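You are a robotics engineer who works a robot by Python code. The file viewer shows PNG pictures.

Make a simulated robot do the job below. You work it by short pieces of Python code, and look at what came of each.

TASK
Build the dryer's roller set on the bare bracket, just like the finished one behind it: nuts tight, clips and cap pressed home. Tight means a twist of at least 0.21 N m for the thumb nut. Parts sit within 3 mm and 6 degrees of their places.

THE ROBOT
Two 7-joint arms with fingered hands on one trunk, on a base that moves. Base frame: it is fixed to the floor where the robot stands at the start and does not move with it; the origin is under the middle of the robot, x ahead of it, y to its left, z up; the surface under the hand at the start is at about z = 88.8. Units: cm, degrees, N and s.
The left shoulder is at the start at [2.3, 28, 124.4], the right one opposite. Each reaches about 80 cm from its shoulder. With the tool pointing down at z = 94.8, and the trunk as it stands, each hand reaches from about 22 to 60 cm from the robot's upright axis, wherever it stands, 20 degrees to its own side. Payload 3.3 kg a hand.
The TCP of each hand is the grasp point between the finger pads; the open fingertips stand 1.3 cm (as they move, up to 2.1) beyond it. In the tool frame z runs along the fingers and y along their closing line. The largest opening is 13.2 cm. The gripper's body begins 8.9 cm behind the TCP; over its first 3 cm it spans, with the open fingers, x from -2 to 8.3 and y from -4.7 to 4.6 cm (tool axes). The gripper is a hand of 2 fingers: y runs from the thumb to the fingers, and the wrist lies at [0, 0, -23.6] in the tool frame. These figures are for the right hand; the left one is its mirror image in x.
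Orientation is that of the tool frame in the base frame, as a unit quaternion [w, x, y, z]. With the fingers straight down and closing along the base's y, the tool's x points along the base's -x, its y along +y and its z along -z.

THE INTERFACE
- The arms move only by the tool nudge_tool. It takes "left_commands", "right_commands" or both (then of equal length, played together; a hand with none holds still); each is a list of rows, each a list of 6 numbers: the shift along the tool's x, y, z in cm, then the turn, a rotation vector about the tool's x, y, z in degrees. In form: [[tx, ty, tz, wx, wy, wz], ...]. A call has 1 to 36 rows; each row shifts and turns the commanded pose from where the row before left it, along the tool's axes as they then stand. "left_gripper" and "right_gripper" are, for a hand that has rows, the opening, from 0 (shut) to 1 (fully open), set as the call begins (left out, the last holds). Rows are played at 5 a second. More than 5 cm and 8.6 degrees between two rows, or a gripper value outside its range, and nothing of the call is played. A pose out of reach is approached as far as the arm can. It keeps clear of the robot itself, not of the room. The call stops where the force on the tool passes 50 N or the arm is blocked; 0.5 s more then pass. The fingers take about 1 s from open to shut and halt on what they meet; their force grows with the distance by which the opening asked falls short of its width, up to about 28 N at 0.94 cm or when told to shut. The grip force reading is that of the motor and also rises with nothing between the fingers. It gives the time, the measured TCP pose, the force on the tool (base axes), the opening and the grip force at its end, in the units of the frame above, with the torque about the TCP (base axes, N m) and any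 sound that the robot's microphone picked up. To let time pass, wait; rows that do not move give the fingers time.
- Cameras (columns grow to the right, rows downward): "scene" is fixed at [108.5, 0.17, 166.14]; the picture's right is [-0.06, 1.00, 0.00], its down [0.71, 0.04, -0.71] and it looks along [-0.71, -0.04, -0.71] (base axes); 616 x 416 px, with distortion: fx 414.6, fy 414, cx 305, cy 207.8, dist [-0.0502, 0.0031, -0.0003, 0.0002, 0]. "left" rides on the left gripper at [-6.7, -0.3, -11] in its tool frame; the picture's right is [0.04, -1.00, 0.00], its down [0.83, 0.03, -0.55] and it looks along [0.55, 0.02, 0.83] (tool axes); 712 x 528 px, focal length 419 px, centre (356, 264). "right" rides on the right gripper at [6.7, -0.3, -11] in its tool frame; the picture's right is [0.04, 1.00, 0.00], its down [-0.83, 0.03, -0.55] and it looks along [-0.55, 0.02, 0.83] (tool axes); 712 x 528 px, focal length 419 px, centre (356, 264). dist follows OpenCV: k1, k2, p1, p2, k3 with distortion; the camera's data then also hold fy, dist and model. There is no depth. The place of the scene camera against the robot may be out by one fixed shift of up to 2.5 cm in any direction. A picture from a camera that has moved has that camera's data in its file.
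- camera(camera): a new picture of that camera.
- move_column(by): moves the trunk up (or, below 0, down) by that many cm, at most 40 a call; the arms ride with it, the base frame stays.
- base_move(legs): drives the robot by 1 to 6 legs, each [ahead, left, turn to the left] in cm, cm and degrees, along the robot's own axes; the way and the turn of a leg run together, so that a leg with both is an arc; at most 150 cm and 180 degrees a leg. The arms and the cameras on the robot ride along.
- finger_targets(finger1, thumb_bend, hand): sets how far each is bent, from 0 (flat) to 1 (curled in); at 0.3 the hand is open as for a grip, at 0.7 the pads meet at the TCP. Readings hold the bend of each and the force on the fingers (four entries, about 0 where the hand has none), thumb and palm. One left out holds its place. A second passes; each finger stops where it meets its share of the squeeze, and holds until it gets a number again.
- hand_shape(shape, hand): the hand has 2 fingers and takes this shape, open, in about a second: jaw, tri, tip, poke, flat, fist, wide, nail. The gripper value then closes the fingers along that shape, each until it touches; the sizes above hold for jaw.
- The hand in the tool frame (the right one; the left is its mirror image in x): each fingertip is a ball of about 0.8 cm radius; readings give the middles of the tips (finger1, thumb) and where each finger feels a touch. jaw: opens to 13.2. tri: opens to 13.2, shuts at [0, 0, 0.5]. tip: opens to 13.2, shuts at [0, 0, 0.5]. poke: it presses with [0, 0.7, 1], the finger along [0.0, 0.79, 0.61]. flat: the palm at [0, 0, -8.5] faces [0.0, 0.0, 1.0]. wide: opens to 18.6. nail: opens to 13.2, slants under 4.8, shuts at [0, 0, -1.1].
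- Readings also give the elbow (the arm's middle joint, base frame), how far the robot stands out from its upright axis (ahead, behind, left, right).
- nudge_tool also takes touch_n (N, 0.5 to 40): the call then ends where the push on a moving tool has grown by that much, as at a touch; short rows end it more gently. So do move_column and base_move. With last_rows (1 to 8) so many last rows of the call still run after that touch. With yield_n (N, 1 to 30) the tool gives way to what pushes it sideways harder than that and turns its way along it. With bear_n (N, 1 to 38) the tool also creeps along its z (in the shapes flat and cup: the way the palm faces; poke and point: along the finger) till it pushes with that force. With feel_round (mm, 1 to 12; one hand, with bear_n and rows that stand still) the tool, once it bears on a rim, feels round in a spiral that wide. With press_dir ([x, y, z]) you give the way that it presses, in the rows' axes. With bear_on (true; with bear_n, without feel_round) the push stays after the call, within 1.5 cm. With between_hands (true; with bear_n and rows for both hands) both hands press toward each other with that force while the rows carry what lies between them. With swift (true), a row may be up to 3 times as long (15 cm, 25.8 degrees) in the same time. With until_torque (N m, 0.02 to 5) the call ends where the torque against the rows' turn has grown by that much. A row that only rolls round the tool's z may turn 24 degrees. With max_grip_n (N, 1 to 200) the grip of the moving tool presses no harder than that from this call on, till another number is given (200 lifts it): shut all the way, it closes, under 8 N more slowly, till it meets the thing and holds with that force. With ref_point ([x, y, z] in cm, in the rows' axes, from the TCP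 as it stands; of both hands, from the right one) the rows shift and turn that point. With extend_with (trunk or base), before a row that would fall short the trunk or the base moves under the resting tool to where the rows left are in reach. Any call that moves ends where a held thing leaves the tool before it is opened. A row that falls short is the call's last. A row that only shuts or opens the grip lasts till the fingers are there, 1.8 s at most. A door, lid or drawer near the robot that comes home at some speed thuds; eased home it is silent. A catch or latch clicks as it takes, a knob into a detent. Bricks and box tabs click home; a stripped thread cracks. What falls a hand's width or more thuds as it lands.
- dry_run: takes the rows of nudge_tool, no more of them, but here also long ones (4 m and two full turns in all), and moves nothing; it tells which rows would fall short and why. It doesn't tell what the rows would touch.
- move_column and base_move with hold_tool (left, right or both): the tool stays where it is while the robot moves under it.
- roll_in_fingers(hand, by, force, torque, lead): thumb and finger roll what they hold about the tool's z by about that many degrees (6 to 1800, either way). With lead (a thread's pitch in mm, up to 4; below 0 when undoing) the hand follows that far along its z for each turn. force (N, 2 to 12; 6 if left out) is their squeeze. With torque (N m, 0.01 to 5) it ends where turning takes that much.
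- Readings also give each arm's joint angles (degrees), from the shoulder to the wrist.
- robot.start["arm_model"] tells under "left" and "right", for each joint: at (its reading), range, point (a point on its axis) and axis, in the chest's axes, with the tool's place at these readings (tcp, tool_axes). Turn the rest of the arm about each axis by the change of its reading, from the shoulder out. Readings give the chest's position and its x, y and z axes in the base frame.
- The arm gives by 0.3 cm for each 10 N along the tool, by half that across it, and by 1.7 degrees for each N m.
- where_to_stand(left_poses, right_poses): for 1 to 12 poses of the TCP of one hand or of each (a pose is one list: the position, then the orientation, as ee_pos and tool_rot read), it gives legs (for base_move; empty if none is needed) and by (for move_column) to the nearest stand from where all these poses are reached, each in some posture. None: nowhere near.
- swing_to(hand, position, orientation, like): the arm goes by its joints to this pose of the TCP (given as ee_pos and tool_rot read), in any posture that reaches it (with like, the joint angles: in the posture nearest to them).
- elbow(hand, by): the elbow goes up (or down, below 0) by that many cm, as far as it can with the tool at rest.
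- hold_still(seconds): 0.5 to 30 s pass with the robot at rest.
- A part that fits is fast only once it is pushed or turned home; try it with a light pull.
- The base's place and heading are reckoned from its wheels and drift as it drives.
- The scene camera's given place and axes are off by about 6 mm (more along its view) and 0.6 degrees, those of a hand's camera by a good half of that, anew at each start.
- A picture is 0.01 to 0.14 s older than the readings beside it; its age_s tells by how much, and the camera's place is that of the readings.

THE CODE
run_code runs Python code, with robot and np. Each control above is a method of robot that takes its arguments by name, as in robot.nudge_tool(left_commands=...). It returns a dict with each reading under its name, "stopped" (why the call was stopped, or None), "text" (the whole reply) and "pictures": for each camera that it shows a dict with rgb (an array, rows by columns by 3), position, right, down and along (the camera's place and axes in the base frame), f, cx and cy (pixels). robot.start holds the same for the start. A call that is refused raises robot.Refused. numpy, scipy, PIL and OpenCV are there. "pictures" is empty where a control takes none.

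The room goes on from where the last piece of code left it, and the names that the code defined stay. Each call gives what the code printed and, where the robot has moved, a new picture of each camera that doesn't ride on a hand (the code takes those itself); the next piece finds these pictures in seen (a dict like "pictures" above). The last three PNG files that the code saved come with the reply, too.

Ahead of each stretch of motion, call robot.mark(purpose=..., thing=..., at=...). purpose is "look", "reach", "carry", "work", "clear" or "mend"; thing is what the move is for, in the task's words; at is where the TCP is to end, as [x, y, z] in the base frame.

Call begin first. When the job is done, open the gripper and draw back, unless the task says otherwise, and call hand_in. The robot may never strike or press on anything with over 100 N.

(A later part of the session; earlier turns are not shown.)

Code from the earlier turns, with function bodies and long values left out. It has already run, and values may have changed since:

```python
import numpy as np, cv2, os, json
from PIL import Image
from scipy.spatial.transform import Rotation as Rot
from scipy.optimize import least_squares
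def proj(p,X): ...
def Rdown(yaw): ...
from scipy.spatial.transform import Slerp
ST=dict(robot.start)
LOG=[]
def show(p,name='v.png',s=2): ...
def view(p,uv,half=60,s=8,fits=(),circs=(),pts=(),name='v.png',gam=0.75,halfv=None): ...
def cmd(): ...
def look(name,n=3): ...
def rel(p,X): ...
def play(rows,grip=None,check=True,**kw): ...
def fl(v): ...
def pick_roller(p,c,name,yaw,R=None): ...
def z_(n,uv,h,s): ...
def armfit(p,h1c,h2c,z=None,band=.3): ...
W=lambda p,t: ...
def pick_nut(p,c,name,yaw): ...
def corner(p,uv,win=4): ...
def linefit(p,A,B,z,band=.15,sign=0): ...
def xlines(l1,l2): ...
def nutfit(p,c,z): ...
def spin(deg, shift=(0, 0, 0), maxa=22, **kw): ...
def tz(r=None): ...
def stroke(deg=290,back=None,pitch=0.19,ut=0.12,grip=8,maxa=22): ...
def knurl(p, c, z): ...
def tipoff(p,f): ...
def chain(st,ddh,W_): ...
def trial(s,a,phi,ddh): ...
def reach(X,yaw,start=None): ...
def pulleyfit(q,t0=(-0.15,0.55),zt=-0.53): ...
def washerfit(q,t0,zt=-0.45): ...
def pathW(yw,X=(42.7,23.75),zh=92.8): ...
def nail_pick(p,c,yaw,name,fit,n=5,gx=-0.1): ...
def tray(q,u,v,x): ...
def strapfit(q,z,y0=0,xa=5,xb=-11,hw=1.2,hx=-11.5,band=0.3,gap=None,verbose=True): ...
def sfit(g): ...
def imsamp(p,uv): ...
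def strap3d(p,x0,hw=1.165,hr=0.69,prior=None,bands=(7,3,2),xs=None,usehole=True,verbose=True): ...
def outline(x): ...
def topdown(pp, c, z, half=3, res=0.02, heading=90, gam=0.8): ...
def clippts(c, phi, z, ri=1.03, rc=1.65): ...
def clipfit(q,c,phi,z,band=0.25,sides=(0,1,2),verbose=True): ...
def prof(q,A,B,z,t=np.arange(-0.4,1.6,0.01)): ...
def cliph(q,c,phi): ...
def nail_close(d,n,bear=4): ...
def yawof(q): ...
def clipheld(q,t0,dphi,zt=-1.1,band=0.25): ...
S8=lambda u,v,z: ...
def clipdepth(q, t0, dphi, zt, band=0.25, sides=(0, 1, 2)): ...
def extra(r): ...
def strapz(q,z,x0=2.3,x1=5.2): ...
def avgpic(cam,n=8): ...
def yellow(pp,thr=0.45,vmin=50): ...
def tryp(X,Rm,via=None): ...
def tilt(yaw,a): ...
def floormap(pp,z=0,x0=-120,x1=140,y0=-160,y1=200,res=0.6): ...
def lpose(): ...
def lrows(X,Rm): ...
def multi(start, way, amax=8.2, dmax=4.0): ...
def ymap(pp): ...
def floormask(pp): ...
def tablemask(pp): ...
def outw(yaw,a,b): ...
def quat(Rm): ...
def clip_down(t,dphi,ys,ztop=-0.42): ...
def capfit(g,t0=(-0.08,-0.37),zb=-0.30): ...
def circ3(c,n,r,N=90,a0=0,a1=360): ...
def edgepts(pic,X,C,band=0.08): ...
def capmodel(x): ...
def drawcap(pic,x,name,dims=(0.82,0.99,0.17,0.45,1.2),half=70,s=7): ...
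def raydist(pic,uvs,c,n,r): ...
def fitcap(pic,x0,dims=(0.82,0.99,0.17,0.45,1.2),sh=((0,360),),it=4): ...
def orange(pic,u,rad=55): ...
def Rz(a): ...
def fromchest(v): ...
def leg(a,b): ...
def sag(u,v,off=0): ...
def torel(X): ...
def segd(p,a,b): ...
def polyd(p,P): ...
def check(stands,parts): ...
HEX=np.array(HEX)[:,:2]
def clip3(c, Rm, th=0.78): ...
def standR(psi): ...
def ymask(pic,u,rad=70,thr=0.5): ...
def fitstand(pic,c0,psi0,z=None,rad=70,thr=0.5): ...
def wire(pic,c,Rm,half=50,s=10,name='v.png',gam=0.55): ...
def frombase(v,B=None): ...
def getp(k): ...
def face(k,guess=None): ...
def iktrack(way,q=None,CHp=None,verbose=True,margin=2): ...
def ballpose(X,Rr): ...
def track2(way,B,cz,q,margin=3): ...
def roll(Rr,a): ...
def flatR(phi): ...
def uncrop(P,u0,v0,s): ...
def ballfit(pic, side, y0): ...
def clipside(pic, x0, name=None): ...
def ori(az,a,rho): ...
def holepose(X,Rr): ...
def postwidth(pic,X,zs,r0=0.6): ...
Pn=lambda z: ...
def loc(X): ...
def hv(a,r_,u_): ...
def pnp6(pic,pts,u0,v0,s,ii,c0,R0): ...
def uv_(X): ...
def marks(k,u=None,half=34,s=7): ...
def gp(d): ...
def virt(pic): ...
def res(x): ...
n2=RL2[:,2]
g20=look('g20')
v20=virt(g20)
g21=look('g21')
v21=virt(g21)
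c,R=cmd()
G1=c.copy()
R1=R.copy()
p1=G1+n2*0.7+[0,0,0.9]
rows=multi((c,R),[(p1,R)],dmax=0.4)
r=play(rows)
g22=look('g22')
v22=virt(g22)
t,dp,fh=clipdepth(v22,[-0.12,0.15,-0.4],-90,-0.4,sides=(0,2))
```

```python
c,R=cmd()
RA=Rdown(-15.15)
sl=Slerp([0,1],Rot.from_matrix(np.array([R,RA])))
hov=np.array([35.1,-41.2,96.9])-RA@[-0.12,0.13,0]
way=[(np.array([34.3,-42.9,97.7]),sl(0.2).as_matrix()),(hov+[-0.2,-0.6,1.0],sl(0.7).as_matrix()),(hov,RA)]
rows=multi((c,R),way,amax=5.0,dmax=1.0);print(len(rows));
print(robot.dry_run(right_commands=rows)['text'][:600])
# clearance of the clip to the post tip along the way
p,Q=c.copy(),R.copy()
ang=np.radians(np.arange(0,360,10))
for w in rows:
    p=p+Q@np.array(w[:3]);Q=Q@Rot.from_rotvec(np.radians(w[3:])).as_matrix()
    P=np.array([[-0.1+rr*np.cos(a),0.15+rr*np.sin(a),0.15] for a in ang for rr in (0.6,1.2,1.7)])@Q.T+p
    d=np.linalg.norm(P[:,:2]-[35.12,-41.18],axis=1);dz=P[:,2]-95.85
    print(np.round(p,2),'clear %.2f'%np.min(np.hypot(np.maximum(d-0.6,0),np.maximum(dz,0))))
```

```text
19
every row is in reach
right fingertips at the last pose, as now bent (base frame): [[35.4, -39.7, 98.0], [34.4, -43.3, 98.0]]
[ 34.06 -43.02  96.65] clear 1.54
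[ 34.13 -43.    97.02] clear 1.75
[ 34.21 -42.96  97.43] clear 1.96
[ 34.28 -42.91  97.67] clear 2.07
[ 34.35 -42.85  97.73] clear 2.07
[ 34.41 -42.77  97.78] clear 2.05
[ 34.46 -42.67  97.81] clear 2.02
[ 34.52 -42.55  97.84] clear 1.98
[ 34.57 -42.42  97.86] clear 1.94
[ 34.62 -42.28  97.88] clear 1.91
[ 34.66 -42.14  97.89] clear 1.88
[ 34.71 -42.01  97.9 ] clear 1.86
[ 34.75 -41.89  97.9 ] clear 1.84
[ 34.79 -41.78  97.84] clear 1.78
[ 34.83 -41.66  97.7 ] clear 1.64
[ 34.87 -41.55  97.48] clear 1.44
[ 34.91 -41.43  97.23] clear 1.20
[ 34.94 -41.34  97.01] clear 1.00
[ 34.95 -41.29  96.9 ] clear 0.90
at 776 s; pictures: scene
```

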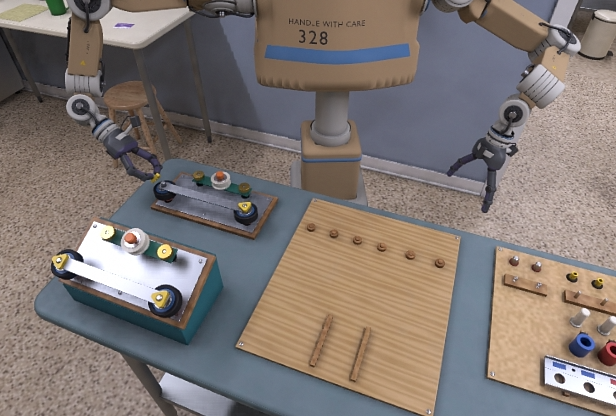

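```python
r=play(rows);extra(r)
g23=look('g23');show(g23,'a.png',1.5)
t,dp,fh=clipdepth(g23,[-0.11,0.15,-0.41],-90,-0.41,sides=(0,2))
view(g23,fh['uv'],half=130,s=4,fits=[fh],name='b.png')
print(ST['right_fingertips'],ST['right_width'],ST['right_joints'] if 'right_joints' in ST else '')
```

```text
t 777.7 p [34.35, -42.9, 97.77] yaw -71.9 tilt 41.1 F [-0.5, 0.3, -0.7] w 0.66 g 0.0 stop: stopped in row 7 (right hand): the held thing left the tool; the commanded pose is now the measured one
['stopped in row 7 (right hand): the held thing left the tool; the commanded pose is now the measured one']
clip top [-0.55  0.25  0.85] dphi -86.4 ri [1.05 1.12] r 0.573 inl 0.40
[[0.01, 1.05, -1.09], [-0.03, -1.33, -1.13]] 0.66
at 778 s; pictures: scene, a.png, b.png
```

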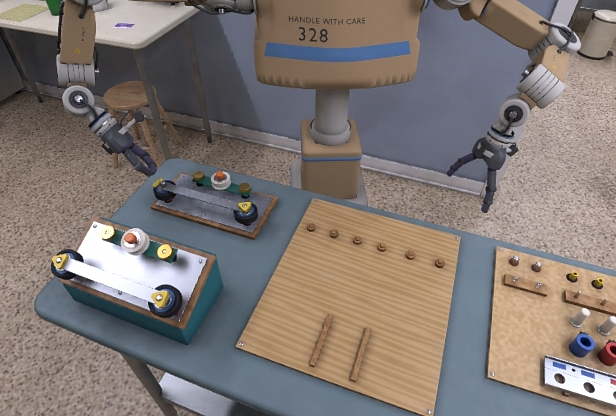

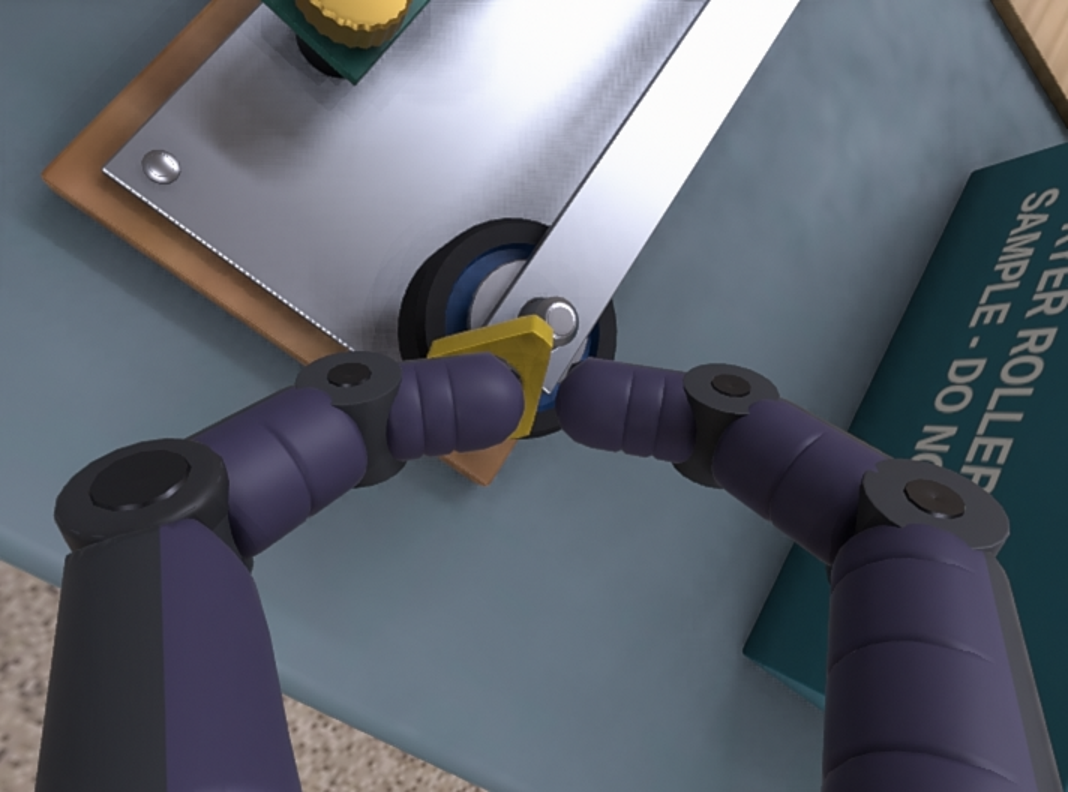

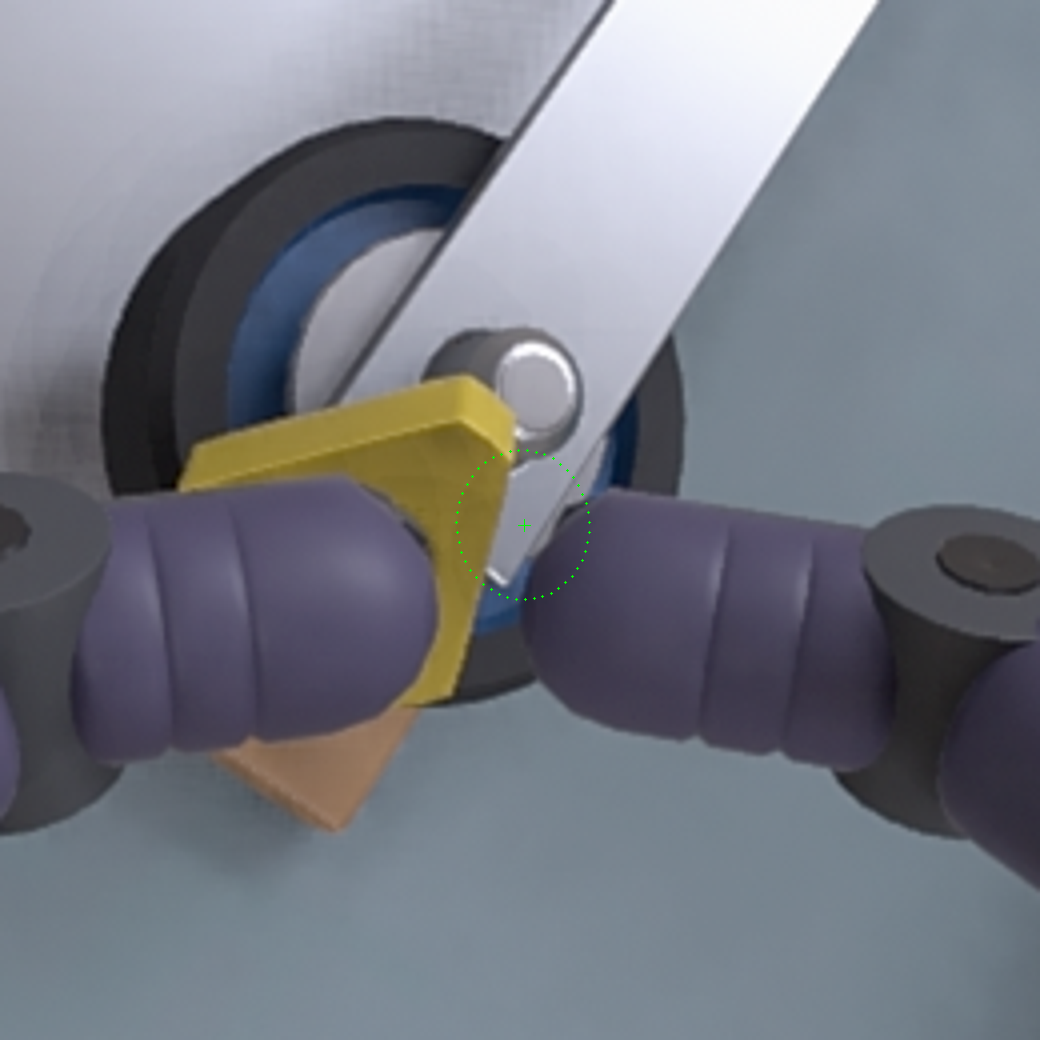

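```python
print(len(LOG),LOG[-1].keys())
for i,l in enumerate(LOG):
    ft=l.get('right_fingertips');w=l.get('right_width');g=l.get('right_grasp_force')
    if ft is None or w is None: continue
    if ft[0][2]<-0.5 and 1.6<w<2.9 and (g or 0)>1.5 and l['time']>250:
        print(i,l['time'],l['right_ee_pos'],'w',w,'g',g,ft,l.get('right_force'),str(l.get('stopped'))[:40])
```

```text
297 dict_keys(['stopped', 'text', 'time', 'left_ee_pos', 'left_tool_rot', 'left_force', 'left_wrist_torque', 'left_width', 'left_grasp_force', 'left_shape', 'left_bend', 'left_finger forces', 'left_fingertips', 'left_joint angles', 'left_elbow', 'right_ee_pos', 'right_tool_rot', 'right_force', 'right_wrist_torque', 'right_width', 'right_grasp_force', 'right_shape', 'right_bend', 'right_finger forces', 'right_fingertips', 'right_joint angles', 'right_elbow', "right joints allow a turn about the tool's z of", 'trunk travel left (down, up)', 'robot x, y, heading', 'stands out', 'chest position', 'chest axes', 'stopped in row 7 (right hand)'])
162 456.9 [64.81, 20.15, 88.54] w 2.36 g 4.5 [[-0.01, 1.67, -1.13], [-0.03, -2.47, -1.15]] [-0.9, -0.2, 1.9] None
163 458.1 [64.86, 20.14, 91.61] w 2.23 g 5.2 [[-0.01, 1.8, -0.95], [-0.03, -2.47, -1.15]] [0.0, -0.3, 0.3] None
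164 462.7 [40.5, -19.24, 96.65] w 2.25 g 5.3 [[-0.01, 1.8, -0.95], [-0.03, -2.47, -1.15]] [0.5, 0.8, -0.6] None
165 464.4 [40.49, -19.2, 94.22] w 2.25 g 5.6 [[0.03, 1.64, -1.03], [-0.03, -2.47, -1.15]] [1.0, -1.6, -0.2] None
170 475.0 [42.63, 23.97, 88.49] w 2.54 g 5.2 [[-0.01, 1.89, -1.06], [0.07, -2.57, -1.04]] [-1.4, -1.4, 1.4] None
171 475.9 [42.62, 24.0, 90.62] w 2.47 g 4.8 [[0.03, 1.97, -0.98], [0.07, -2.57, -1.04]] [0.1, -0.4, 0.8] None
172 480.9 [29.15, -27.79, 95.58] w 2.47 g 4.6 [[0.03, 1.97, -0.98], [0.07, -2.57, -1.04]] [-0.3, 0.0, 0.3] None
173 482.5 [29.14, -28.07, 93.63] w 2.47 g 5.6 [[0.03, 1.97, -0.98], [0.07, -2.57, -1.04]] [-0.1, -0.6, -0.4] None
178 492.5 [60.08, 2.55, 88.52] w 1.98 g 5.0 [[-0.06, 1.64, -1.16], [-0.03, -1.92, -1.21]] [0.7, 0.3, 4.9] None
182 499.0 [59.78, 2.83, 88.33] w 2.2 g 5.1 [[-0.07, 1.72, -1.19], [-0.07, -1.9, -1.31]] [-0.4, -0.5, 12.5] None
183 500.4 [59.79, 2.83, 88.33] w 2.19 g 4.8 [[0.05, 1.56, -1.29], [-0.07, -1.9, -1.31]] [-0.5, -1.1, 11.4] None
184 504.3 [53.72, -9.77, 88.51] w 1.93 g 4.7 [[-0.01, 1.56, -1.23], [-0.02, -1.94, -1.15]] [0.8, 1.1, 4.3] None
185 505.7 [52.15, -13.29, 88.44] w 1.91 g 4.5 [[-0.01, 1.59, -1.08], [-0.02, -1.94, -1.15]] [-0.1, 1.4, 1.8] None
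188 510.3 [52.3, -12.88, 87.71] w 1.96 g 11.8 [[-0.05, 1.57, -1.17], [0.0, -1.89, -1.22]] [-0.2, -1.0, 0.6] None
189 511.9 [52.37, -12.94, 91.53] w 1.92 g 11.7 [[-0.05, 1.57, -1.17], [0.0, -1.89, -1.22]] [0.6, -0.1, -1.8] None
190 515.6 [37.13, -30.66, 95.61] w 1.92 g 12.1 [[-0.05, 1.57, -1.17], [0.0, -1.89, -1.22]] [-0.6, 1.1, -1.2] None
191 516.7 [37.2, -30.67, 94.21] w 1.89 g 12.2 [[-0.05, 1.57, -1.17], [0.0, -1.89, -1.22]] [-0.2, 0.1, -1.3] None
200 533.4 [57.36, 15.33, 88.38] w 2.48 g 7.3 [[-0.04, 1.89, -1.2], [0.0, -2.15, -1.24]] [-0.5, -1.3, 4.0] None
201 534.4 [57.44, 15.31, 90.64] w 2.29 g 3.2 [[0.0, 1.95, -1.1], [0.02, -2.13, -1.22]] [0.4, -0.8, -0.1] None
205 546.9 [41.67, -41.37, 88.27] w 1.94 g 4.7 [[-0.04, 1.68, -1.01], [0.02, -2.19, -1.11]] [-1.3, 0.0, 1.0] None
206 548.0 [41.62, -41.53, 89.75] w 1.91 g 5.2 [[-0.04, 1.68, -1.01], [0.02, -2.19, -1.11]] [0.2, -0.3, -0.5] None
207 551.9 [34.13, -41.63, 96.91] w 1.91 g 5.5 [[-0.04, 1.68, -1.01], [0.02, -2.19, -1.11]] [-0.6, -0.2, 0.3] None
208 554.4 [34.11, -41.52, 95.07] w 1.96 g 4.6 [[0.01, 1.7, -1.05], [0.02, -2.19, -1.11]] [-0.2, 2.4, 2.7] stopped in row 8 (right hand): the force
209 555.8 [34.02, -41.62, 94.89] w 1.92 g 8.4 [[-0.09, 1.63, -1.15], [-0.02, -2.02, -1.15]] [-1.3, 1.7, 9.9] None
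220 592.9 [69.9, 5.21, 89.15] w 1.86 g 4.9 [[-0.03, 1.73, -1.02], [0.04, -2.09, -1.07]] [0.3, 0.3, 0.6] None
221 593.8 [69.84, 5.24, 90.75] w 1.87 g 5.2 [[-0.03, 1.73, -1.02], [0.04, -2.09, -1.07]] [0.6, -0.4, 0.1] None
222 598.2 [40.29, -19.75, 96.99] w 1.85 g 5.2 [[-0.03, 1.73, -1.02], [0.04, -2.09, -1.07]] [-0.1, 0.3, 0.2] None
223 600.7 [40.37, -19.75, 95.15] w 2.0 g 5.2 [[0.06, 1.74, -1.12], [0.04, -2.09, -1.07]] [-0.1, -0.6, 3.3] stopped in row 10 (right hand): the forc
243 652.7 [32.93, -80.46, 0.3] w 1.96 g 4.6 [[0.08, 1.56, -1.08], [0.03, -2.06, -1.05]] [1.3, -0.1, 1.9] None
244 654.2 [32.84, -80.46, 1.76] w 1.92 g 5.0 [[0.01, 1.62, -0.97], [0.03, -2.06, -1.05]] [-0.9, -0.1, 0.3] None
245 659.7 [32.95, -80.38, 41.65] w 1.93 g 5.1 [[0.07, 1.54, -1.09], [0.03, -2.06, -1.05]] [0.4, 0.1, 0.4] None
246 663.0 [32.9, -80.4, 63.82] w 1.83 g 5.7 [[-0.04, 1.7, -1.06], [0.03, -2.06, -1.05]] [0.9, -0.5, 0.5] None
264 719.0 [43.29, -35.69, 88.15] w 1.84 g 4.0 [[-0.04, 1.7, -0.97], [0.02, -2.09, -1.07]] [0.1, -0.3, 1.9] None
265 719.9 [43.39, -35.66, 89.79] w 1.85 g 3.4 [[-0.02, 1.74, -0.93], [0.02, -2.09, -1.07]] [-0.6, 0.1, 0.3] None
266 722.2 [35.04, -41.44, 96.9] w 1.88 g 3.8 [[-0.01, 1.57, -0.97], [0.02, -2.09, -1.07]] [1.5, -0.3, 0.5] None
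267 724.9 [35.07, -41.26, 94.95] w 1.91 g 3.5 [[0.05, 1.63, -1.1], [0.02, -2.09, -1.07]] [0.0, -0.3, 1.5] stopped in row 11 (right hand): the forc
276 741.2 [35.3, -41.38, 95.15] w 1.96 g 2.7 [[-0.05, 1.68, -1.0], [-0.03, -2.1, -1.03]] [0.2, -0.6, -0.2] None
277 742.6 [35.27, -41.39, 95.14] w 1.99 g 3.5 [[-0.02, 1.68, -1.11], [-0.02, -1.95, -1.13]] [-0.2, -2.2, 0.5] None
281 750.2 [35.54, -39.86, 95.13] w 2.04 g 4.1 [[0.03, 1.68, -1.07], [-0.01, -1.99, -1.21]] [-0.8, 2.0, 0.4] None
282 751.1 [35.61, -39.76, 95.54] w 2.03 g 3.8 [[0.03, 1.68, -1.07], [-0.01, -1.99, -1.21]] [-0.7, 1.9, -0.9] None
283 751.8 [35.44, -39.81, 95.28] w 2.03 g 3.9 [[0.03, 1.68, -1.07], [-0.01, -1.99, -1.21]] [-2.8, 2.0, 1.1] None
286 756.4 [35.59, -40.06, 95.08] w 2.29 g 4.7 [[0.03, 1.67, -1.15], [-0.04, -2.25, -1.22]] [-0.4, 0.3, 0.5] None
287 757.7 [35.61, -40.14, 96.68] w 2.29 g 3.8 [[0.03, 1.67, -1.15], [-0.04, -2.25, -1.22]] [-1.0, -0.7, 0.9] None
288 763.3 [35.63, -40.28, 98.31] w 2.21 g 4.6 [[-0.04, 1.81, -1.0], [-0.04, -2.25, -1.22]] [0.8, 0.7, -0.5] None
289 766.1 [35.89, -40.33, 95.68] w 1.64 g 4.0 [[0.0, 1.26, -1.2], [0.0, -1.75, -1.14]] [1.0, -1.8, 4.3] stopped in row 9 (right hand): the force
294 774.2 [34.29, -42.64, 95.16] w 2.01 g 3.8 [[0.0, 1.69, -1.09], [-0.04, -1.99, -1.14]] [-0.3, -0.4, 1.2] None
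295 776.1 [34.09, -43.18, 96.45] w 2.0 g 3.3 [[0.0, 1.69, -1.09], [-0.04, -1.99, -1.14]] [0.5, -0.6, 0.1] None
at 778 s; pictures: none, as the robot has not moved
```

```python
for i in [178,184,185,188,189,190,205,206,207,208,209,220,221,222,223,243,244,245,246,264,265,266,267,276,277,281,282,286,287,288,289,294,295]:
    l=LOG[i];ft=np.array(l['right_fingertips']);tc=l.get('right_touch')
    s=''
    if tc is not None and len(tc)==2:
        d=np.array(tc)-ft;s='rel '+str(np.round(d[0],2))+str(np.round(d[1],2))+' |%.2f %.2f|'%(np.linalg.norm(d[0]),np.linalg.norm(d[1]))
    print(i,l['time'],l['right_shape'],'z',l['right_ee_pos'][2],'w',l['right_width'],'g',l['right_grasp_force'],'sep %.2f'%(ft[0,1]-ft[1,1]),'bend',l['right_bend'],tc,s)
```

```text
178 492.5 nail z 88.52 w 1.98 g 5.0 sep 3.56 bend [0.71, 0.53] [[0.02, 1.12, -0.72], [-0.07, -1.36, -0.66]] rel [ 0.08 -0.52  0.44][-0.04  0.56  0.55] |0.69 0.79|
184 504.3 nail z 88.51 w 1.93 g 4.7 sep 3.50 bend [0.71, 0.53] [[-0.01, 1.06, -0.56], [-0.04, -1.3, -0.43]] rel [ 0.   -0.5   0.67][-0.02  0.64  0.72] |0.84 0.96|
185 505.7 nail z 88.44 w 1.91 g 4.5 sep 3.53 bend [0.71, 0.53] [[0.02, 1.08, -0.51], [0.01, -1.24, -0.43]] rel [ 0.03 -0.51  0.57][0.03 0.7  0.72] |0.77 1.00|
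188 510.3 nail z 87.71 w 1.96 g 11.8 sep 3.46 bend [0.71, 0.52] [[0.02, 1.05, -1.17], [0.05, -1.39, -1.25]] rel [ 0.07 -0.52  0.  ][ 0.05  0.5  -0.03] |0.52 0.50|
189 511.9 nail z 91.53 w 1.92 g 11.7 sep 3.46 bend [0.71, 0.52] [[0.04, 1.07, -1.23], [-0.01, -1.29, -1.25]] rel [ 0.09 -0.5  -0.06][-0.01  0.6  -0.03] |0.51 0.60|
190 515.6 nail z 95.61 w 1.92 g 12.1 sep 3.46 bend [0.71, 0.52] [[0.07, 1.08, -1.24], [-0.06, -1.36, -1.16]] rel [ 0.12 -0.49 -0.07][-0.06  0.53  0.06] |0.51 0.54|
205 546.9 nail z 88.27 w 1.94 g 4.7 sep 3.87 bend [0.7, 0.52] [[-0.04, 1.32, -0.33], [0.06, -1.54, -0.53]] rel [ 0.   -0.36  0.68][0.04 0.65 0.58] |0.77 0.87|
206 548.0 nail z 89.75 w 1.91 g 5.2 sep 3.87 bend [0.7, 0.52] [[0.04, 1.26, -0.28], [0.03, -1.62, -0.3]] rel [ 0.08 -0.42  0.73][0.01 0.57 0.81] |0.85 0.99|
207 551.9 nail z 96.91 w 1.91 g 5.5 sep 3.87 bend [0.7, 0.52] [[0.0, 1.18, -0.26], [0.01, -1.64, -0.31]] rel [ 0.04 -0.5   0.75][-0.01  0.55  0.8 ] |0.90 0.97|
208 554.4 nail z 95.07 w 1.96 g 4.6 sep 3.89 bend [0.71, 0.52] [[-0.01, 1.17, -0.34], [-0.16, -1.61, -0.3]] rel [-0.02 -0.53  0.71][-0.18  0.58  0.81] |0.89 1.01|
209 555.8 nail z 94.89 w 1.92 g 8.4 sep 3.65 bend [0.71, 0.52] [[-0.03, 1.18, -0.4], [0.04, -1.59, -0.41]] rel [ 0.06 -0.45  0.75][0.06 0.43 0.74] |0.88 0.86|
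220 592.9 nail z 89.15 w 1.86 g 4.9 sep 3.82 bend [0.7, 0.52] [[0.07, 1.2, -0.29], [0.12, -1.57, -0.29]] rel [ 0.1  -0.53  0.73][0.08 0.52 0.78] |0.91 0.94|
221 593.8 nail z 90.75 w 1.87 g 5.2 sep 3.82 bend [0.7, 0.52] [[0.08, 1.2, -0.27], [0.12, -1.56, -0.34]] rel [ 0.11 -0.53  0.75][0.08 0.53 0.73] |0.92 0.91|
222 598.2 nail z 96.99 w 1.85 g 5.2 sep 3.82 bend [0.7, 0.52] [[0.18, 1.19, -0.31], [0.16, -1.61, -0.26]] rel [ 0.21 -0.54  0.71][0.12 0.48 0.81] |0.92 0.95|
223 600.7 nail z 95.15 w 2.0 g 5.2 sep 3.83 bend [0.7, 0.52] [[0.07, 1.21, -0.41], [0.16, -1.65, -0.39]] rel [ 0.01 -0.53  0.71][0.12 0.44 0.68] |0.89 0.82|
243 652.7 nail z 0.3 w 1.96 g 4.6 sep 3.62 bend [0.71, 0.51] [[-0.07, 1.13, -0.32], [-0.02, -1.57, -0.38]] rel [-0.15 -0.43  0.76][-0.05  0.49  0.67] |0.89 0.83|
244 654.2 nail z 1.76 w 1.92 g 5.0 sep 3.68 bend [0.7, 0.52] [[0.01, 1.25, -0.32], [0.03, -1.66, -0.41]] rel [ 0.   -0.37  0.65][0.   0.4  0.64] |0.75 0.75|
245 659.7 nail z 41.65 w 1.93 g 5.1 sep 3.60 bend [0.71, 0.52] [[0.02, 1.07, -0.43], [0.08, -1.6, -0.35]] rel [-0.05 -0.47  0.66][0.05 0.46 0.7 ] |0.81 0.84|
246 663.0 nail z 63.82 w 1.83 g 5.7 sep 3.76 bend [0.7, 0.52] [[-0.05, 1.23, -0.25], [-0.08, -1.47, -0.42]] rel [-0.01 -0.47  0.81][-0.11  0.59  0.63] |0.94 0.87|
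264 719.0 nail z 88.15 w 1.84 g 4.0 sep 3.79 bend [0.7, 0.52] [[0.16, 1.24, -0.3], [-0.13, -1.57, -0.3]] rel [ 0.2  -0.46  0.67][-0.15  0.52  0.77] |0.84 0.94|
265 719.9 nail z 89.79 w 1.85 g 3.4 sep 3.83 bend [0.7, 0.52] [[0.13, 1.13, -0.21], [0.04, -1.5, -0.29]] rel [ 0.15 -0.61  0.72][0.02 0.59 0.78] |0.96 0.98|
266 722.2 nail z 96.9 w 1.88 g 3.8 sep 3.66 bend [0.71, 0.52] [[0.07, 1.09, -0.32], [-0.07, -1.63, -0.3]] rel [ 0.08 -0.48  0.65][-0.09  0.46  0.77] |0.81 0.90|
267 724.9 nail z 94.95 w 1.91 g 3.5 sep 3.72 bend [0.71, 0.52] [[0.07, 1.09, -0.37], [-0.01, -1.61, -0.37]] rel [ 0.02 -0.54  0.73][-0.03  0.48  0.7 ] |0.91 0.85|
276 741.2 nail z 95.15 w 1.96 g 2.7 sep 3.78 bend [0.7, 0.52] [[-0.01, 1.25, -0.31], [-0.16, -1.41, -0.24]] rel [ 0.04 -0.43  0.69][-0.13  0.69  0.79] |0.81 1.06|
277 742.6 nail z 95.14 w 1.99 g 3.5 sep 3.63 bend [0.7, 0.52] [[-0.22, 1.18, -0.26], [-0.05, -1.5, -0.34]] rel [-0.2  -0.5   0.85][-0.03  0.45  0.79] |1.01 0.91|
281 750.2 nail z 95.13 w 2.04 g 4.1 sep 3.67 bend [0.7, 0.52] [[0.08, 1.09, -1.18], [0.17, -1.43, -1.48]] rel [ 0.05 -0.59 -0.11][ 0.18  0.56 -0.27] |0.60 0.65|
282 751.1 nail z 95.54 w 2.03 g 3.8 sep 3.67 bend [0.7, 0.52] [[0.04, 1.11, -1.15], [0.05, -1.38, -1.45]] rel [ 0.01 -0.57 -0.08][ 0.06  0.61 -0.24] |0.58 0.66|
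286 756.4 nail z 95.08 w 2.29 g 4.7 sep 3.92 bend [0.7, 0.5] [[-0.05, 1.14, -1.08], [0.07, -1.6, -1.36]] rel [-0.08 -0.53  0.07][ 0.11  0.65 -0.14] |0.54 0.67|
287 757.7 nail z 96.68 w 2.29 g 3.8 sep 3.92 bend [0.7, 0.5] [[0.03, 1.05, -1.14], [0.03, -1.59, -1.29]] rel [ 0.   -0.62  0.01][ 0.07  0.66 -0.07] |0.62 0.67|
288 763.3 nail z 98.31 w 2.21 g 4.6 sep 4.06 bend [0.7, 0.5] [[-0.03, 1.17, -1.14], [0.03, -1.57, -1.32]] rel [ 0.01 -0.64 -0.14][ 0.07  0.68 -0.1 ] |0.66 0.69|
Traceback (most recent call last):
  File "code314", line 5, in <module>
    d=np.array(tc)-ft;s='rel '+str(np.round(d[0],2))+str(np.round(d[1],2))+' |%.2f %.2f|'%(np.linalg.norm(d[0]),np.linalg.norm(d[1]))
      ~~~~~~~~^^^^
ValueError: setting an array element with a sequence. The requested array has an inhomogeneous shape after 1 dimensions. The detected shape was (2,) + inhomogeneous part.
at 778 s; pictures: none, as the robot has not moved
```

```python
print(np.round(HEX,2))
u=fh['uv'];u0,v0=int(u[0]-130),int(u[1]-130)
def unc(pts,u0,v0,s): return (np.array(pts,float)+.5)/s-.5+[u0,v0]
# clip model: x,y in plane; corner towards -y (thumb); z along tool z (top at -0.39, bottom +0.39)
def model(th=0.78):
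    P=np.array(clippts(np.zeros(3),-90,0,1.083,1.66))[:,:2]
    return np.array([[a,b,z] for z in (-th/2,th/2) for a,b in P])
M=model();print(np.round(M,2))
c22=g22['T']+g22['TR']@[-0.1,0.15,-0.02]
print(np.round((proj(g22,c22+M@g22['TR'].T)),1))
```

```text
[[ 0.29  1.66]
 [-0.29  1.66]
 [-1.58 -0.58]
 [-1.29 -1.08]
 [ 1.29 -1.08]
 [ 1.58 -0.58]]
[[-0.29 -1.66 -0.39]
 [ 0.29 -1.66 -0.39]
 [ 1.58  0.58 -0.39]
 [ 1.29  1.08 -0.39]
 [-1.29  1.08 -0.39]
 [-1.58  0.58 -0.39]
 [-0.29 -1.66  0.39]
 [ 0.29 -1.66  0.39]
 [ 1.58  0.58  0.39]
 [ 1.29  1.08  0.39]
 [-1.29  1.08  0.39]
 [-1.58  0.58  0.39]]
[[311.5 262.6]
 [311.1 245.3]
 [394.6 206.5]
 [412.3 217. ]
 [402.6 293.1]
 [385.2 300.1]
 [313.8 248.5]
 [313.5 231.7]
 [392.5 194.3]
 [409.3 204.4]
 [400.4 278.1]
 [383.9 285. ]]
at 778 s; pictures: none, as the robot has not moved
```

```python
obs=unc([(195,445),(470,378),(513,412),(180,490),(455,422),(512,462),(452,697)],u0,v0,4);ii=[7,8,9,1,2,3,4]
def pose_fit(pic,obs,ii,c0,R0):
    s=least_squares(lambda x:(proj(pic,x[:3]+M[ii]@(Rot.from_rotvec(x[3:]).as_matrix()@R0).T)-obs).ravel(),np.r_[c0,0,0,0])
    Rk=Rot.from_rotvec(s.x[3:]).as_matrix()@R0
    print('rms %.2f'%np.sqrt(np.mean(s.fun**2)),'centre',np.round(s.x[:3],2),'normal',np.round(-Rk[:,2],2),'tilt %.1f'%np.degrees(np.arccos(-Rk[2,2])),'y',np.round(Rk[:,1],2))
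    return s.x[:3],Rk
ck,Rk=pose_fit(g23,obs,ii,G1+R1@[-0.12,0.15,0],R1)
print(np.round(ck+M@Rk.T,2))
print('before',np.round(G1+R1@[-0.12,0.15,0],2));print(np.round(G1+R1@[-0.12,0.15,0]+M@R1.T,2))
print(np.degrees(Rot.from_matrix(R1.T@Rk).as_rotvec()))
def wire2(pic,c,Rm,half=70,s=7,name='b.png',gam=0.7):
    u=proj(pic,c)[0];A=view(pic,u,half=half,s=s,name=None,gam=gam);u0,v0=int(u[0]-half),int(u[1]-half)
    T=lambda X:((proj(pic,X)-[u0,v0]+.5)*s-.5).round().astype(int)
    for w in T(c+M@Rm.T): cv2.circle(A,tuple(int(v) for v in w),2,(0,255,0),-1)
    for sg in (-1,1):
        for w in T([np.array(c)+Rm@np.array([0.628*np.cos(a),0.628*np.sin(a),sg*0.39]) for a in np.arange(24)*np.pi/12]): cv2.circle(A,tuple(int(v) for v in w),1,(255,0,255),-1)
    Image.fromarray(A).save(name);return u0,v0
wire2(g23,ck,Rk)
```

```text
rms 0.63 centre [ 34.49 -42.81  94.76] normal [-0.21 -0.69  0.69] tilt 46.1 y [0.92 0.11 0.38]
[[ 32.99 -43.47  94.21]
 [ 32.79 -43.05  94.57]
 [ 34.4  -41.88  96.21]
 [ 34.97 -42.04  96.23]
 [ 35.85 -43.88  94.66]
 [ 35.48 -44.15  94.28]
 [ 33.15 -42.93  93.67]
 [ 32.95 -42.52  94.03]
 [ 34.56 -41.34  95.67]
 [ 35.13 -41.5   95.69]
 [ 36.01 -43.35  94.12]
 [ 35.65 -43.61  93.74]]
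before [ 34.42 -42.61  95.13]
[[ 32.86 -43.04  94.51]
 [ 32.7  -42.65  94.9 ]
 [ 34.4  -41.84  96.68]
 [ 34.94 -42.05  96.68]
 [ 35.65 -43.8   94.92]
 [ 35.27 -43.98  94.52]
 [ 33.09 -42.47  94.03]
 [ 32.93 -42.07  94.43]
 [ 34.62 -41.26  96.2 ]
 [ 35.17 -41.48  96.2 ]
 [ 35.88 -43.23  94.44]
 [ 35.49 -43.41  94.04]]
[ 6.27 -3.33 -5.03]
at 778 s; pictures: b.png
```

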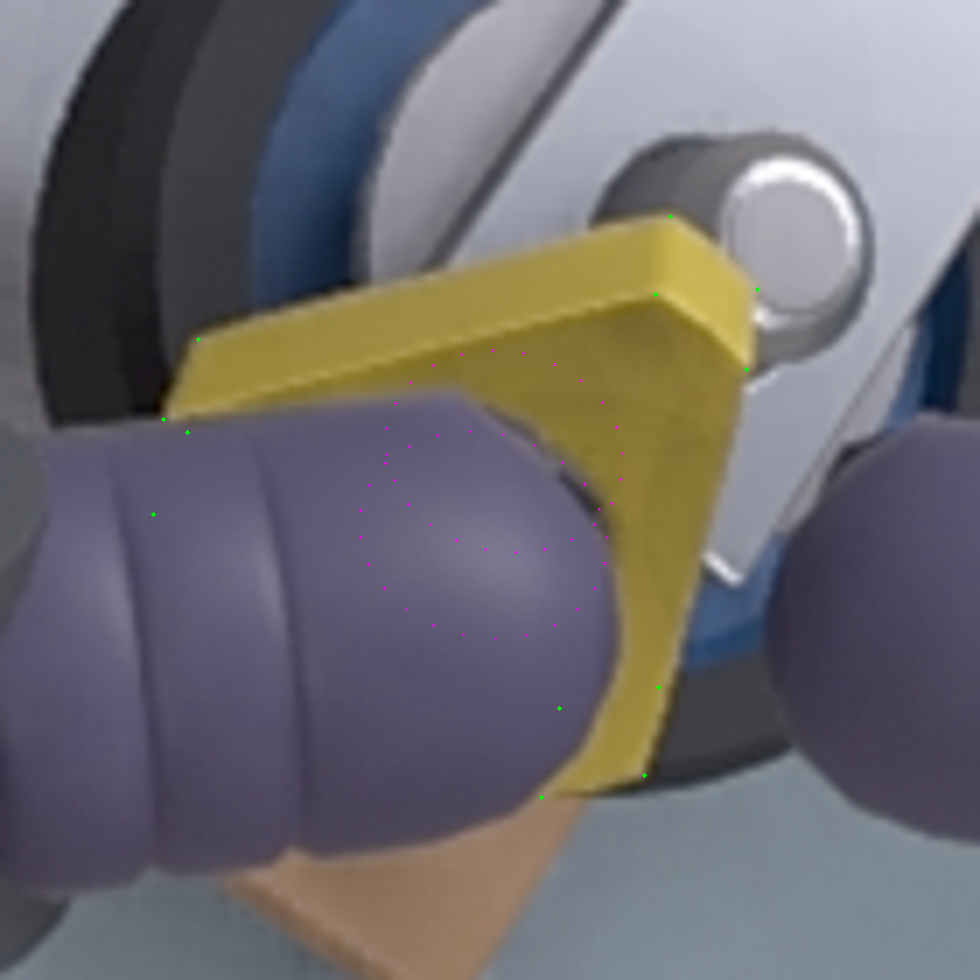

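```python
c,R=cmd()
Rm=Slerp([0,1],Rot.from_matrix(np.array([R1,Rk])))(0.7).as_matrix()
tgtp=ck-Rm@[-0.1,0.15,0.39+0.5]
print(np.round(tgtp,2),np.round(c,2))
rows=multi((c,R),[(tgtp,Rm)],amax=6,dmax=1.0);print(len(rows))
robot.mark(purpose="mend",thing="clip",at=[float(a) for a in ck-Rm@[-0.1,0.15,0.39-1.25]])
r=play(rows,grip=3.5/13.2);extra(r)
g24=look('g24');v24=virt(g24);show(g24,'a.png',1.5)
print(wire2(g24,ck,Rk))
print(ST['right_fingertips'],ST['right_width'],ST['right_joint angles'])
```

```text
[ 34.12 -43.38  95.36] [ 34.29 -42.87  97.83]
5
t 779.8 p [34.17, -43.39, 95.38] yaw -85.6 tilt 48.0 F [0.3, -0.8, -0.4] w 3.46 g 0.0 stop: None
[]
(296, 163)
[[0.04, 2.43, -1.02], [-0.01, -2.55, -1.02]] 3.46 [-58.8, 103.2, -14.1, 83.7, 22.5, 48.2, 114.4]
at 780 s; pictures: scene, a.png, b.png
```

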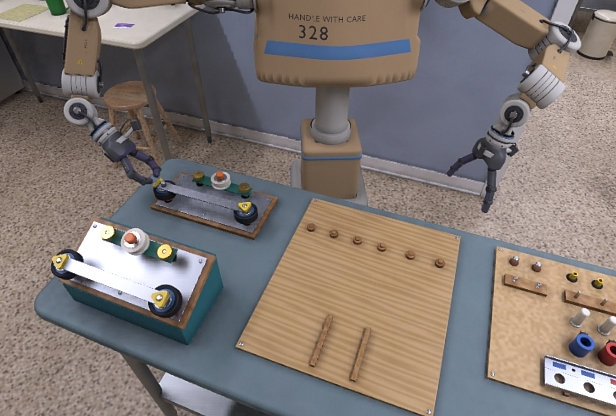

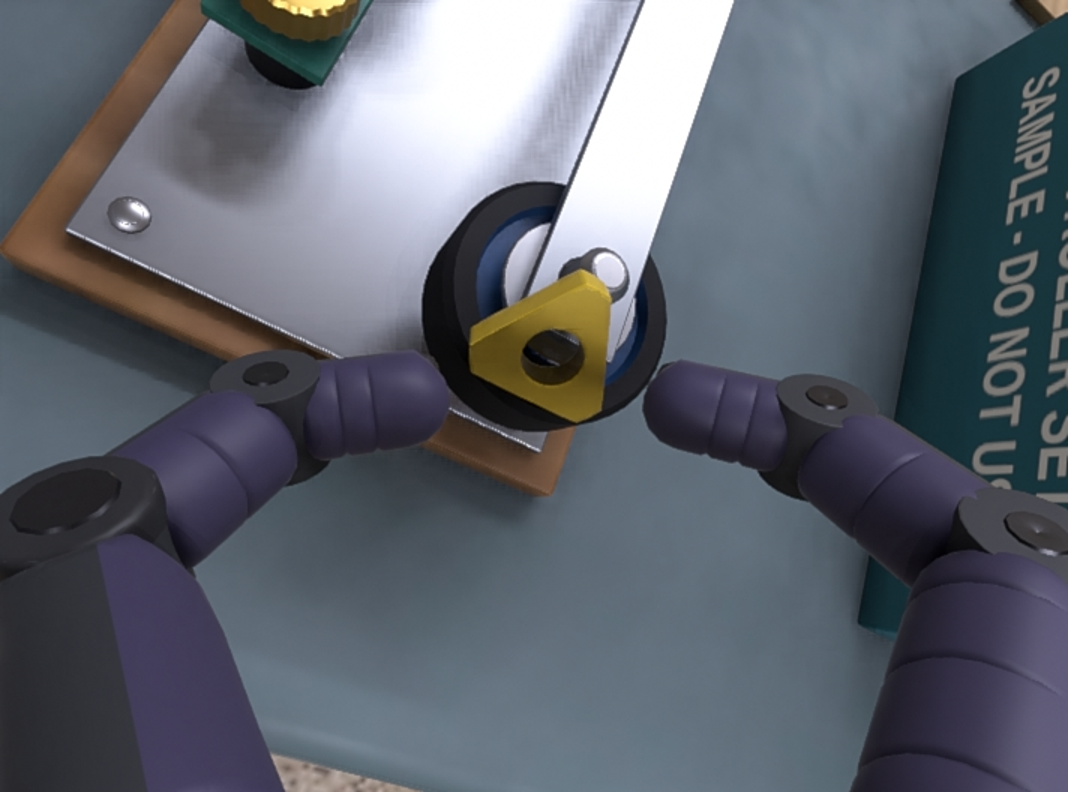

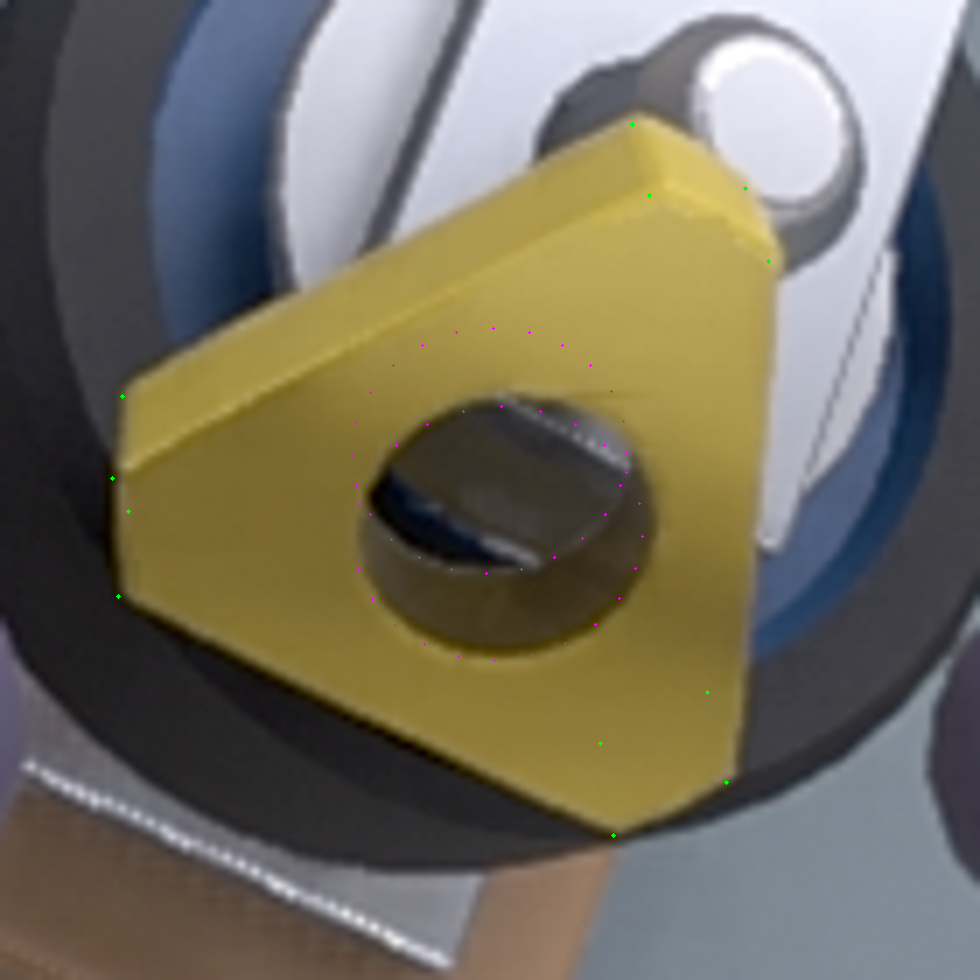

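```python
from scipy.ndimage import map_coordinates, gaussian_filter1d
def clip_edges(th=0.78):
    Mm=model(th);E=[]
    def seg(a,b,n,tag):
        for t in np.linspace(0.15,0.85,n): E.append((a+(b-a)*t,(b-a)/np.linalg.norm(b-a),tag))
    for k in range(6):
        a,b=Mm[k],Mm[(k+1)%6];seg(a,b,4 if k%2==0 else 16,'t%d'%k)
        a,b=Mm[6+k],Mm[6+(k+1)%6];seg(a,b,4 if k%2==0 else 16,'b%d'%k)
    for a in np.radians(np.arange(0,360,9)):
        for z,tag in ((-th/2,'ht'),(th/2,'hb')): E.append((np.array([0.628*np.cos(a),0.628*np.sin(a),z]),np.array([-np.sin(a),np.cos(a),0]),tag))
    return E
def edgefit(pic,c0,R0,balls=(),bands=(3,2,1.5,1.2),th=0.78,name='b.png',skip=()):
    E=clip_edges(th);P=np.array([e[0] for e in E]);D=np.array([e[1] for e in E]);tags=np.array([e[2] for e in E]);im=pic['rgb'].astype(float)
    c,Rk=np.array(c0,float),R0.copy()
    for b in bands:
        cam=Rk.T@(np.array(pic['position'])-c);ok=np.ones(len(E),bool)
        for i,(p,d,tag) in enumerate(E):
            v=cam-p
            if tag[0]=='b': ok[i]=np.dot(np.cross(d,[0,0,1]),v)/np.linalg.norm(v)>0.15
            if tag=='hb': q=p+v*(-th/v[2]);ok[i]=np.hypot(q[0],q[1])<0.58
            if tag in skip: ok[i]=False
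        X=c+P@Rk.T
        for bc,br in balls:
            o=np.array(pic['position']);dd=X-o;dd/=np.linalg.norm(dd,axis=1)[:,None];s=(bc-o)@dd.T
            ok&=np.linalg.norm(o+dd*s[:,None]-bc,axis=1)>br
        U=proj(pic,X);Tn=proj(pic,X+0.01*D@Rk.T)-U;Tn/=np.linalg.norm(Tn,axis=1)[:,None];N=np.c_[-Tn[:,1],Tn[:,0]]
        t=np.arange(-b-2,b+2,0.125);S=U[:,None]+N[:,None]*t[None,:,None]
        I=np.stack([sum(map_coordinates(im[...,k],[S[...,1]+j*Tn[:,1,None],S[...,0]+j*Tn[:,0,None]],order=3 if j==0 else 1) for j in (-1,0,1)) for k in range(3)],2)/3
        g=np.linalg.norm(gaussian_filter1d(I,4,axis=1,order=1),axis=2)*8;g=np.where(np.abs(t)<=b,g,0);k=g.argmax(1);w=np.sqrt(np.clip(g.max(1)/25,0,1))*ok*(np.abs(t[k])<b-0.1)
        Q=U+N*t[k][:,None]
        f=lambda x:((proj(pic,x[:3]+P@(Rk@Rot.from_rotvec(x[3:]).as_matrix()).T)-Q)*N).sum(1)*w
        s=least_squares(f,np.r_[c,0,0,0],loss='cauchy',f_scale=0.3);res=s.fun[w>0];c=s.x[:3];Rk=Rk@Rot.from_rotvec(s.x[3:]).as_matrix()
    cov=np.linalg.inv(s.jac.T@s.jac)*np.mean(res**2)
    print('n',(w>0).sum(),'rms %.2f'%np.sqrt(np.mean(res**2)),'centre',np.round(c,2),'normal',np.round(-Rk[:,2],3),'in tool',np.round(rel(pic,c),2),'rot in tool',np.round(np.degrees(Rot.from_matrix(pic['TR'].T@Rk).as_rotvec()),1),'sd',np.round(np.sqrt(np.diag(cov))*[1,1,1,57,57,57],2))
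    if name:
        u0,v0=wire2(pic,c,Rk,name=name);A=np.array(Image.open(name))
        for q in ((Q[w>0]-[u0,v0]+.5)*7-.5).round().astype(int): cv2.circle(A,tuple(int(v) for v in q),2,(255,0,0),-1)
        Image.fromarray(A).save(name)
    return c,Rk
ck2,Rk2=edgefit(g24,ck,Rk)
print(np.round(ck2+M@Rk2.T,2))
_=edgefit(g20,g20['T']+g20['TR']@[-0.04,0.33,0],g20['TR'],name=None)
```

```text
n 132 rms 0.41 centre [ 34.41 -42.85  94.99] normal [-0.17 -0.66  0.73] in tool [0.05 0.09 0.7 ] rot in tool [ 4.6 -2.9 -1. ] sd [0.01 0.01 0.02 0.64 0.47 0.36]
[[ 32.9  -43.56  94.54]
 [ 32.71 -43.13  94.89]
 [ 34.37 -41.87  96.41]
 [ 34.93 -42.01  96.41]
 [ 35.78 -43.91  94.88]
 [ 35.4  -44.2   94.53]
 [ 33.03 -43.04  93.97]
 [ 32.84 -42.61  94.32]
 [ 34.5  -41.35  95.84]
 [ 35.06 -41.49  95.84]
 [ 35.91 -43.4   94.31]
 [ 35.53 -43.68  93.97]]
n 131 rms 0.37 centre [ 34.49 -42.62  95.1 ] normal [-0.28 -0.73  0.63] in tool [-0.12  0.34  0.11] rot in tool [ 0.9 -1.1 -0.3] sd [0.01 0.01 0.02 0.43 0.39 0.28]
at 780 s; pictures: b.png
```

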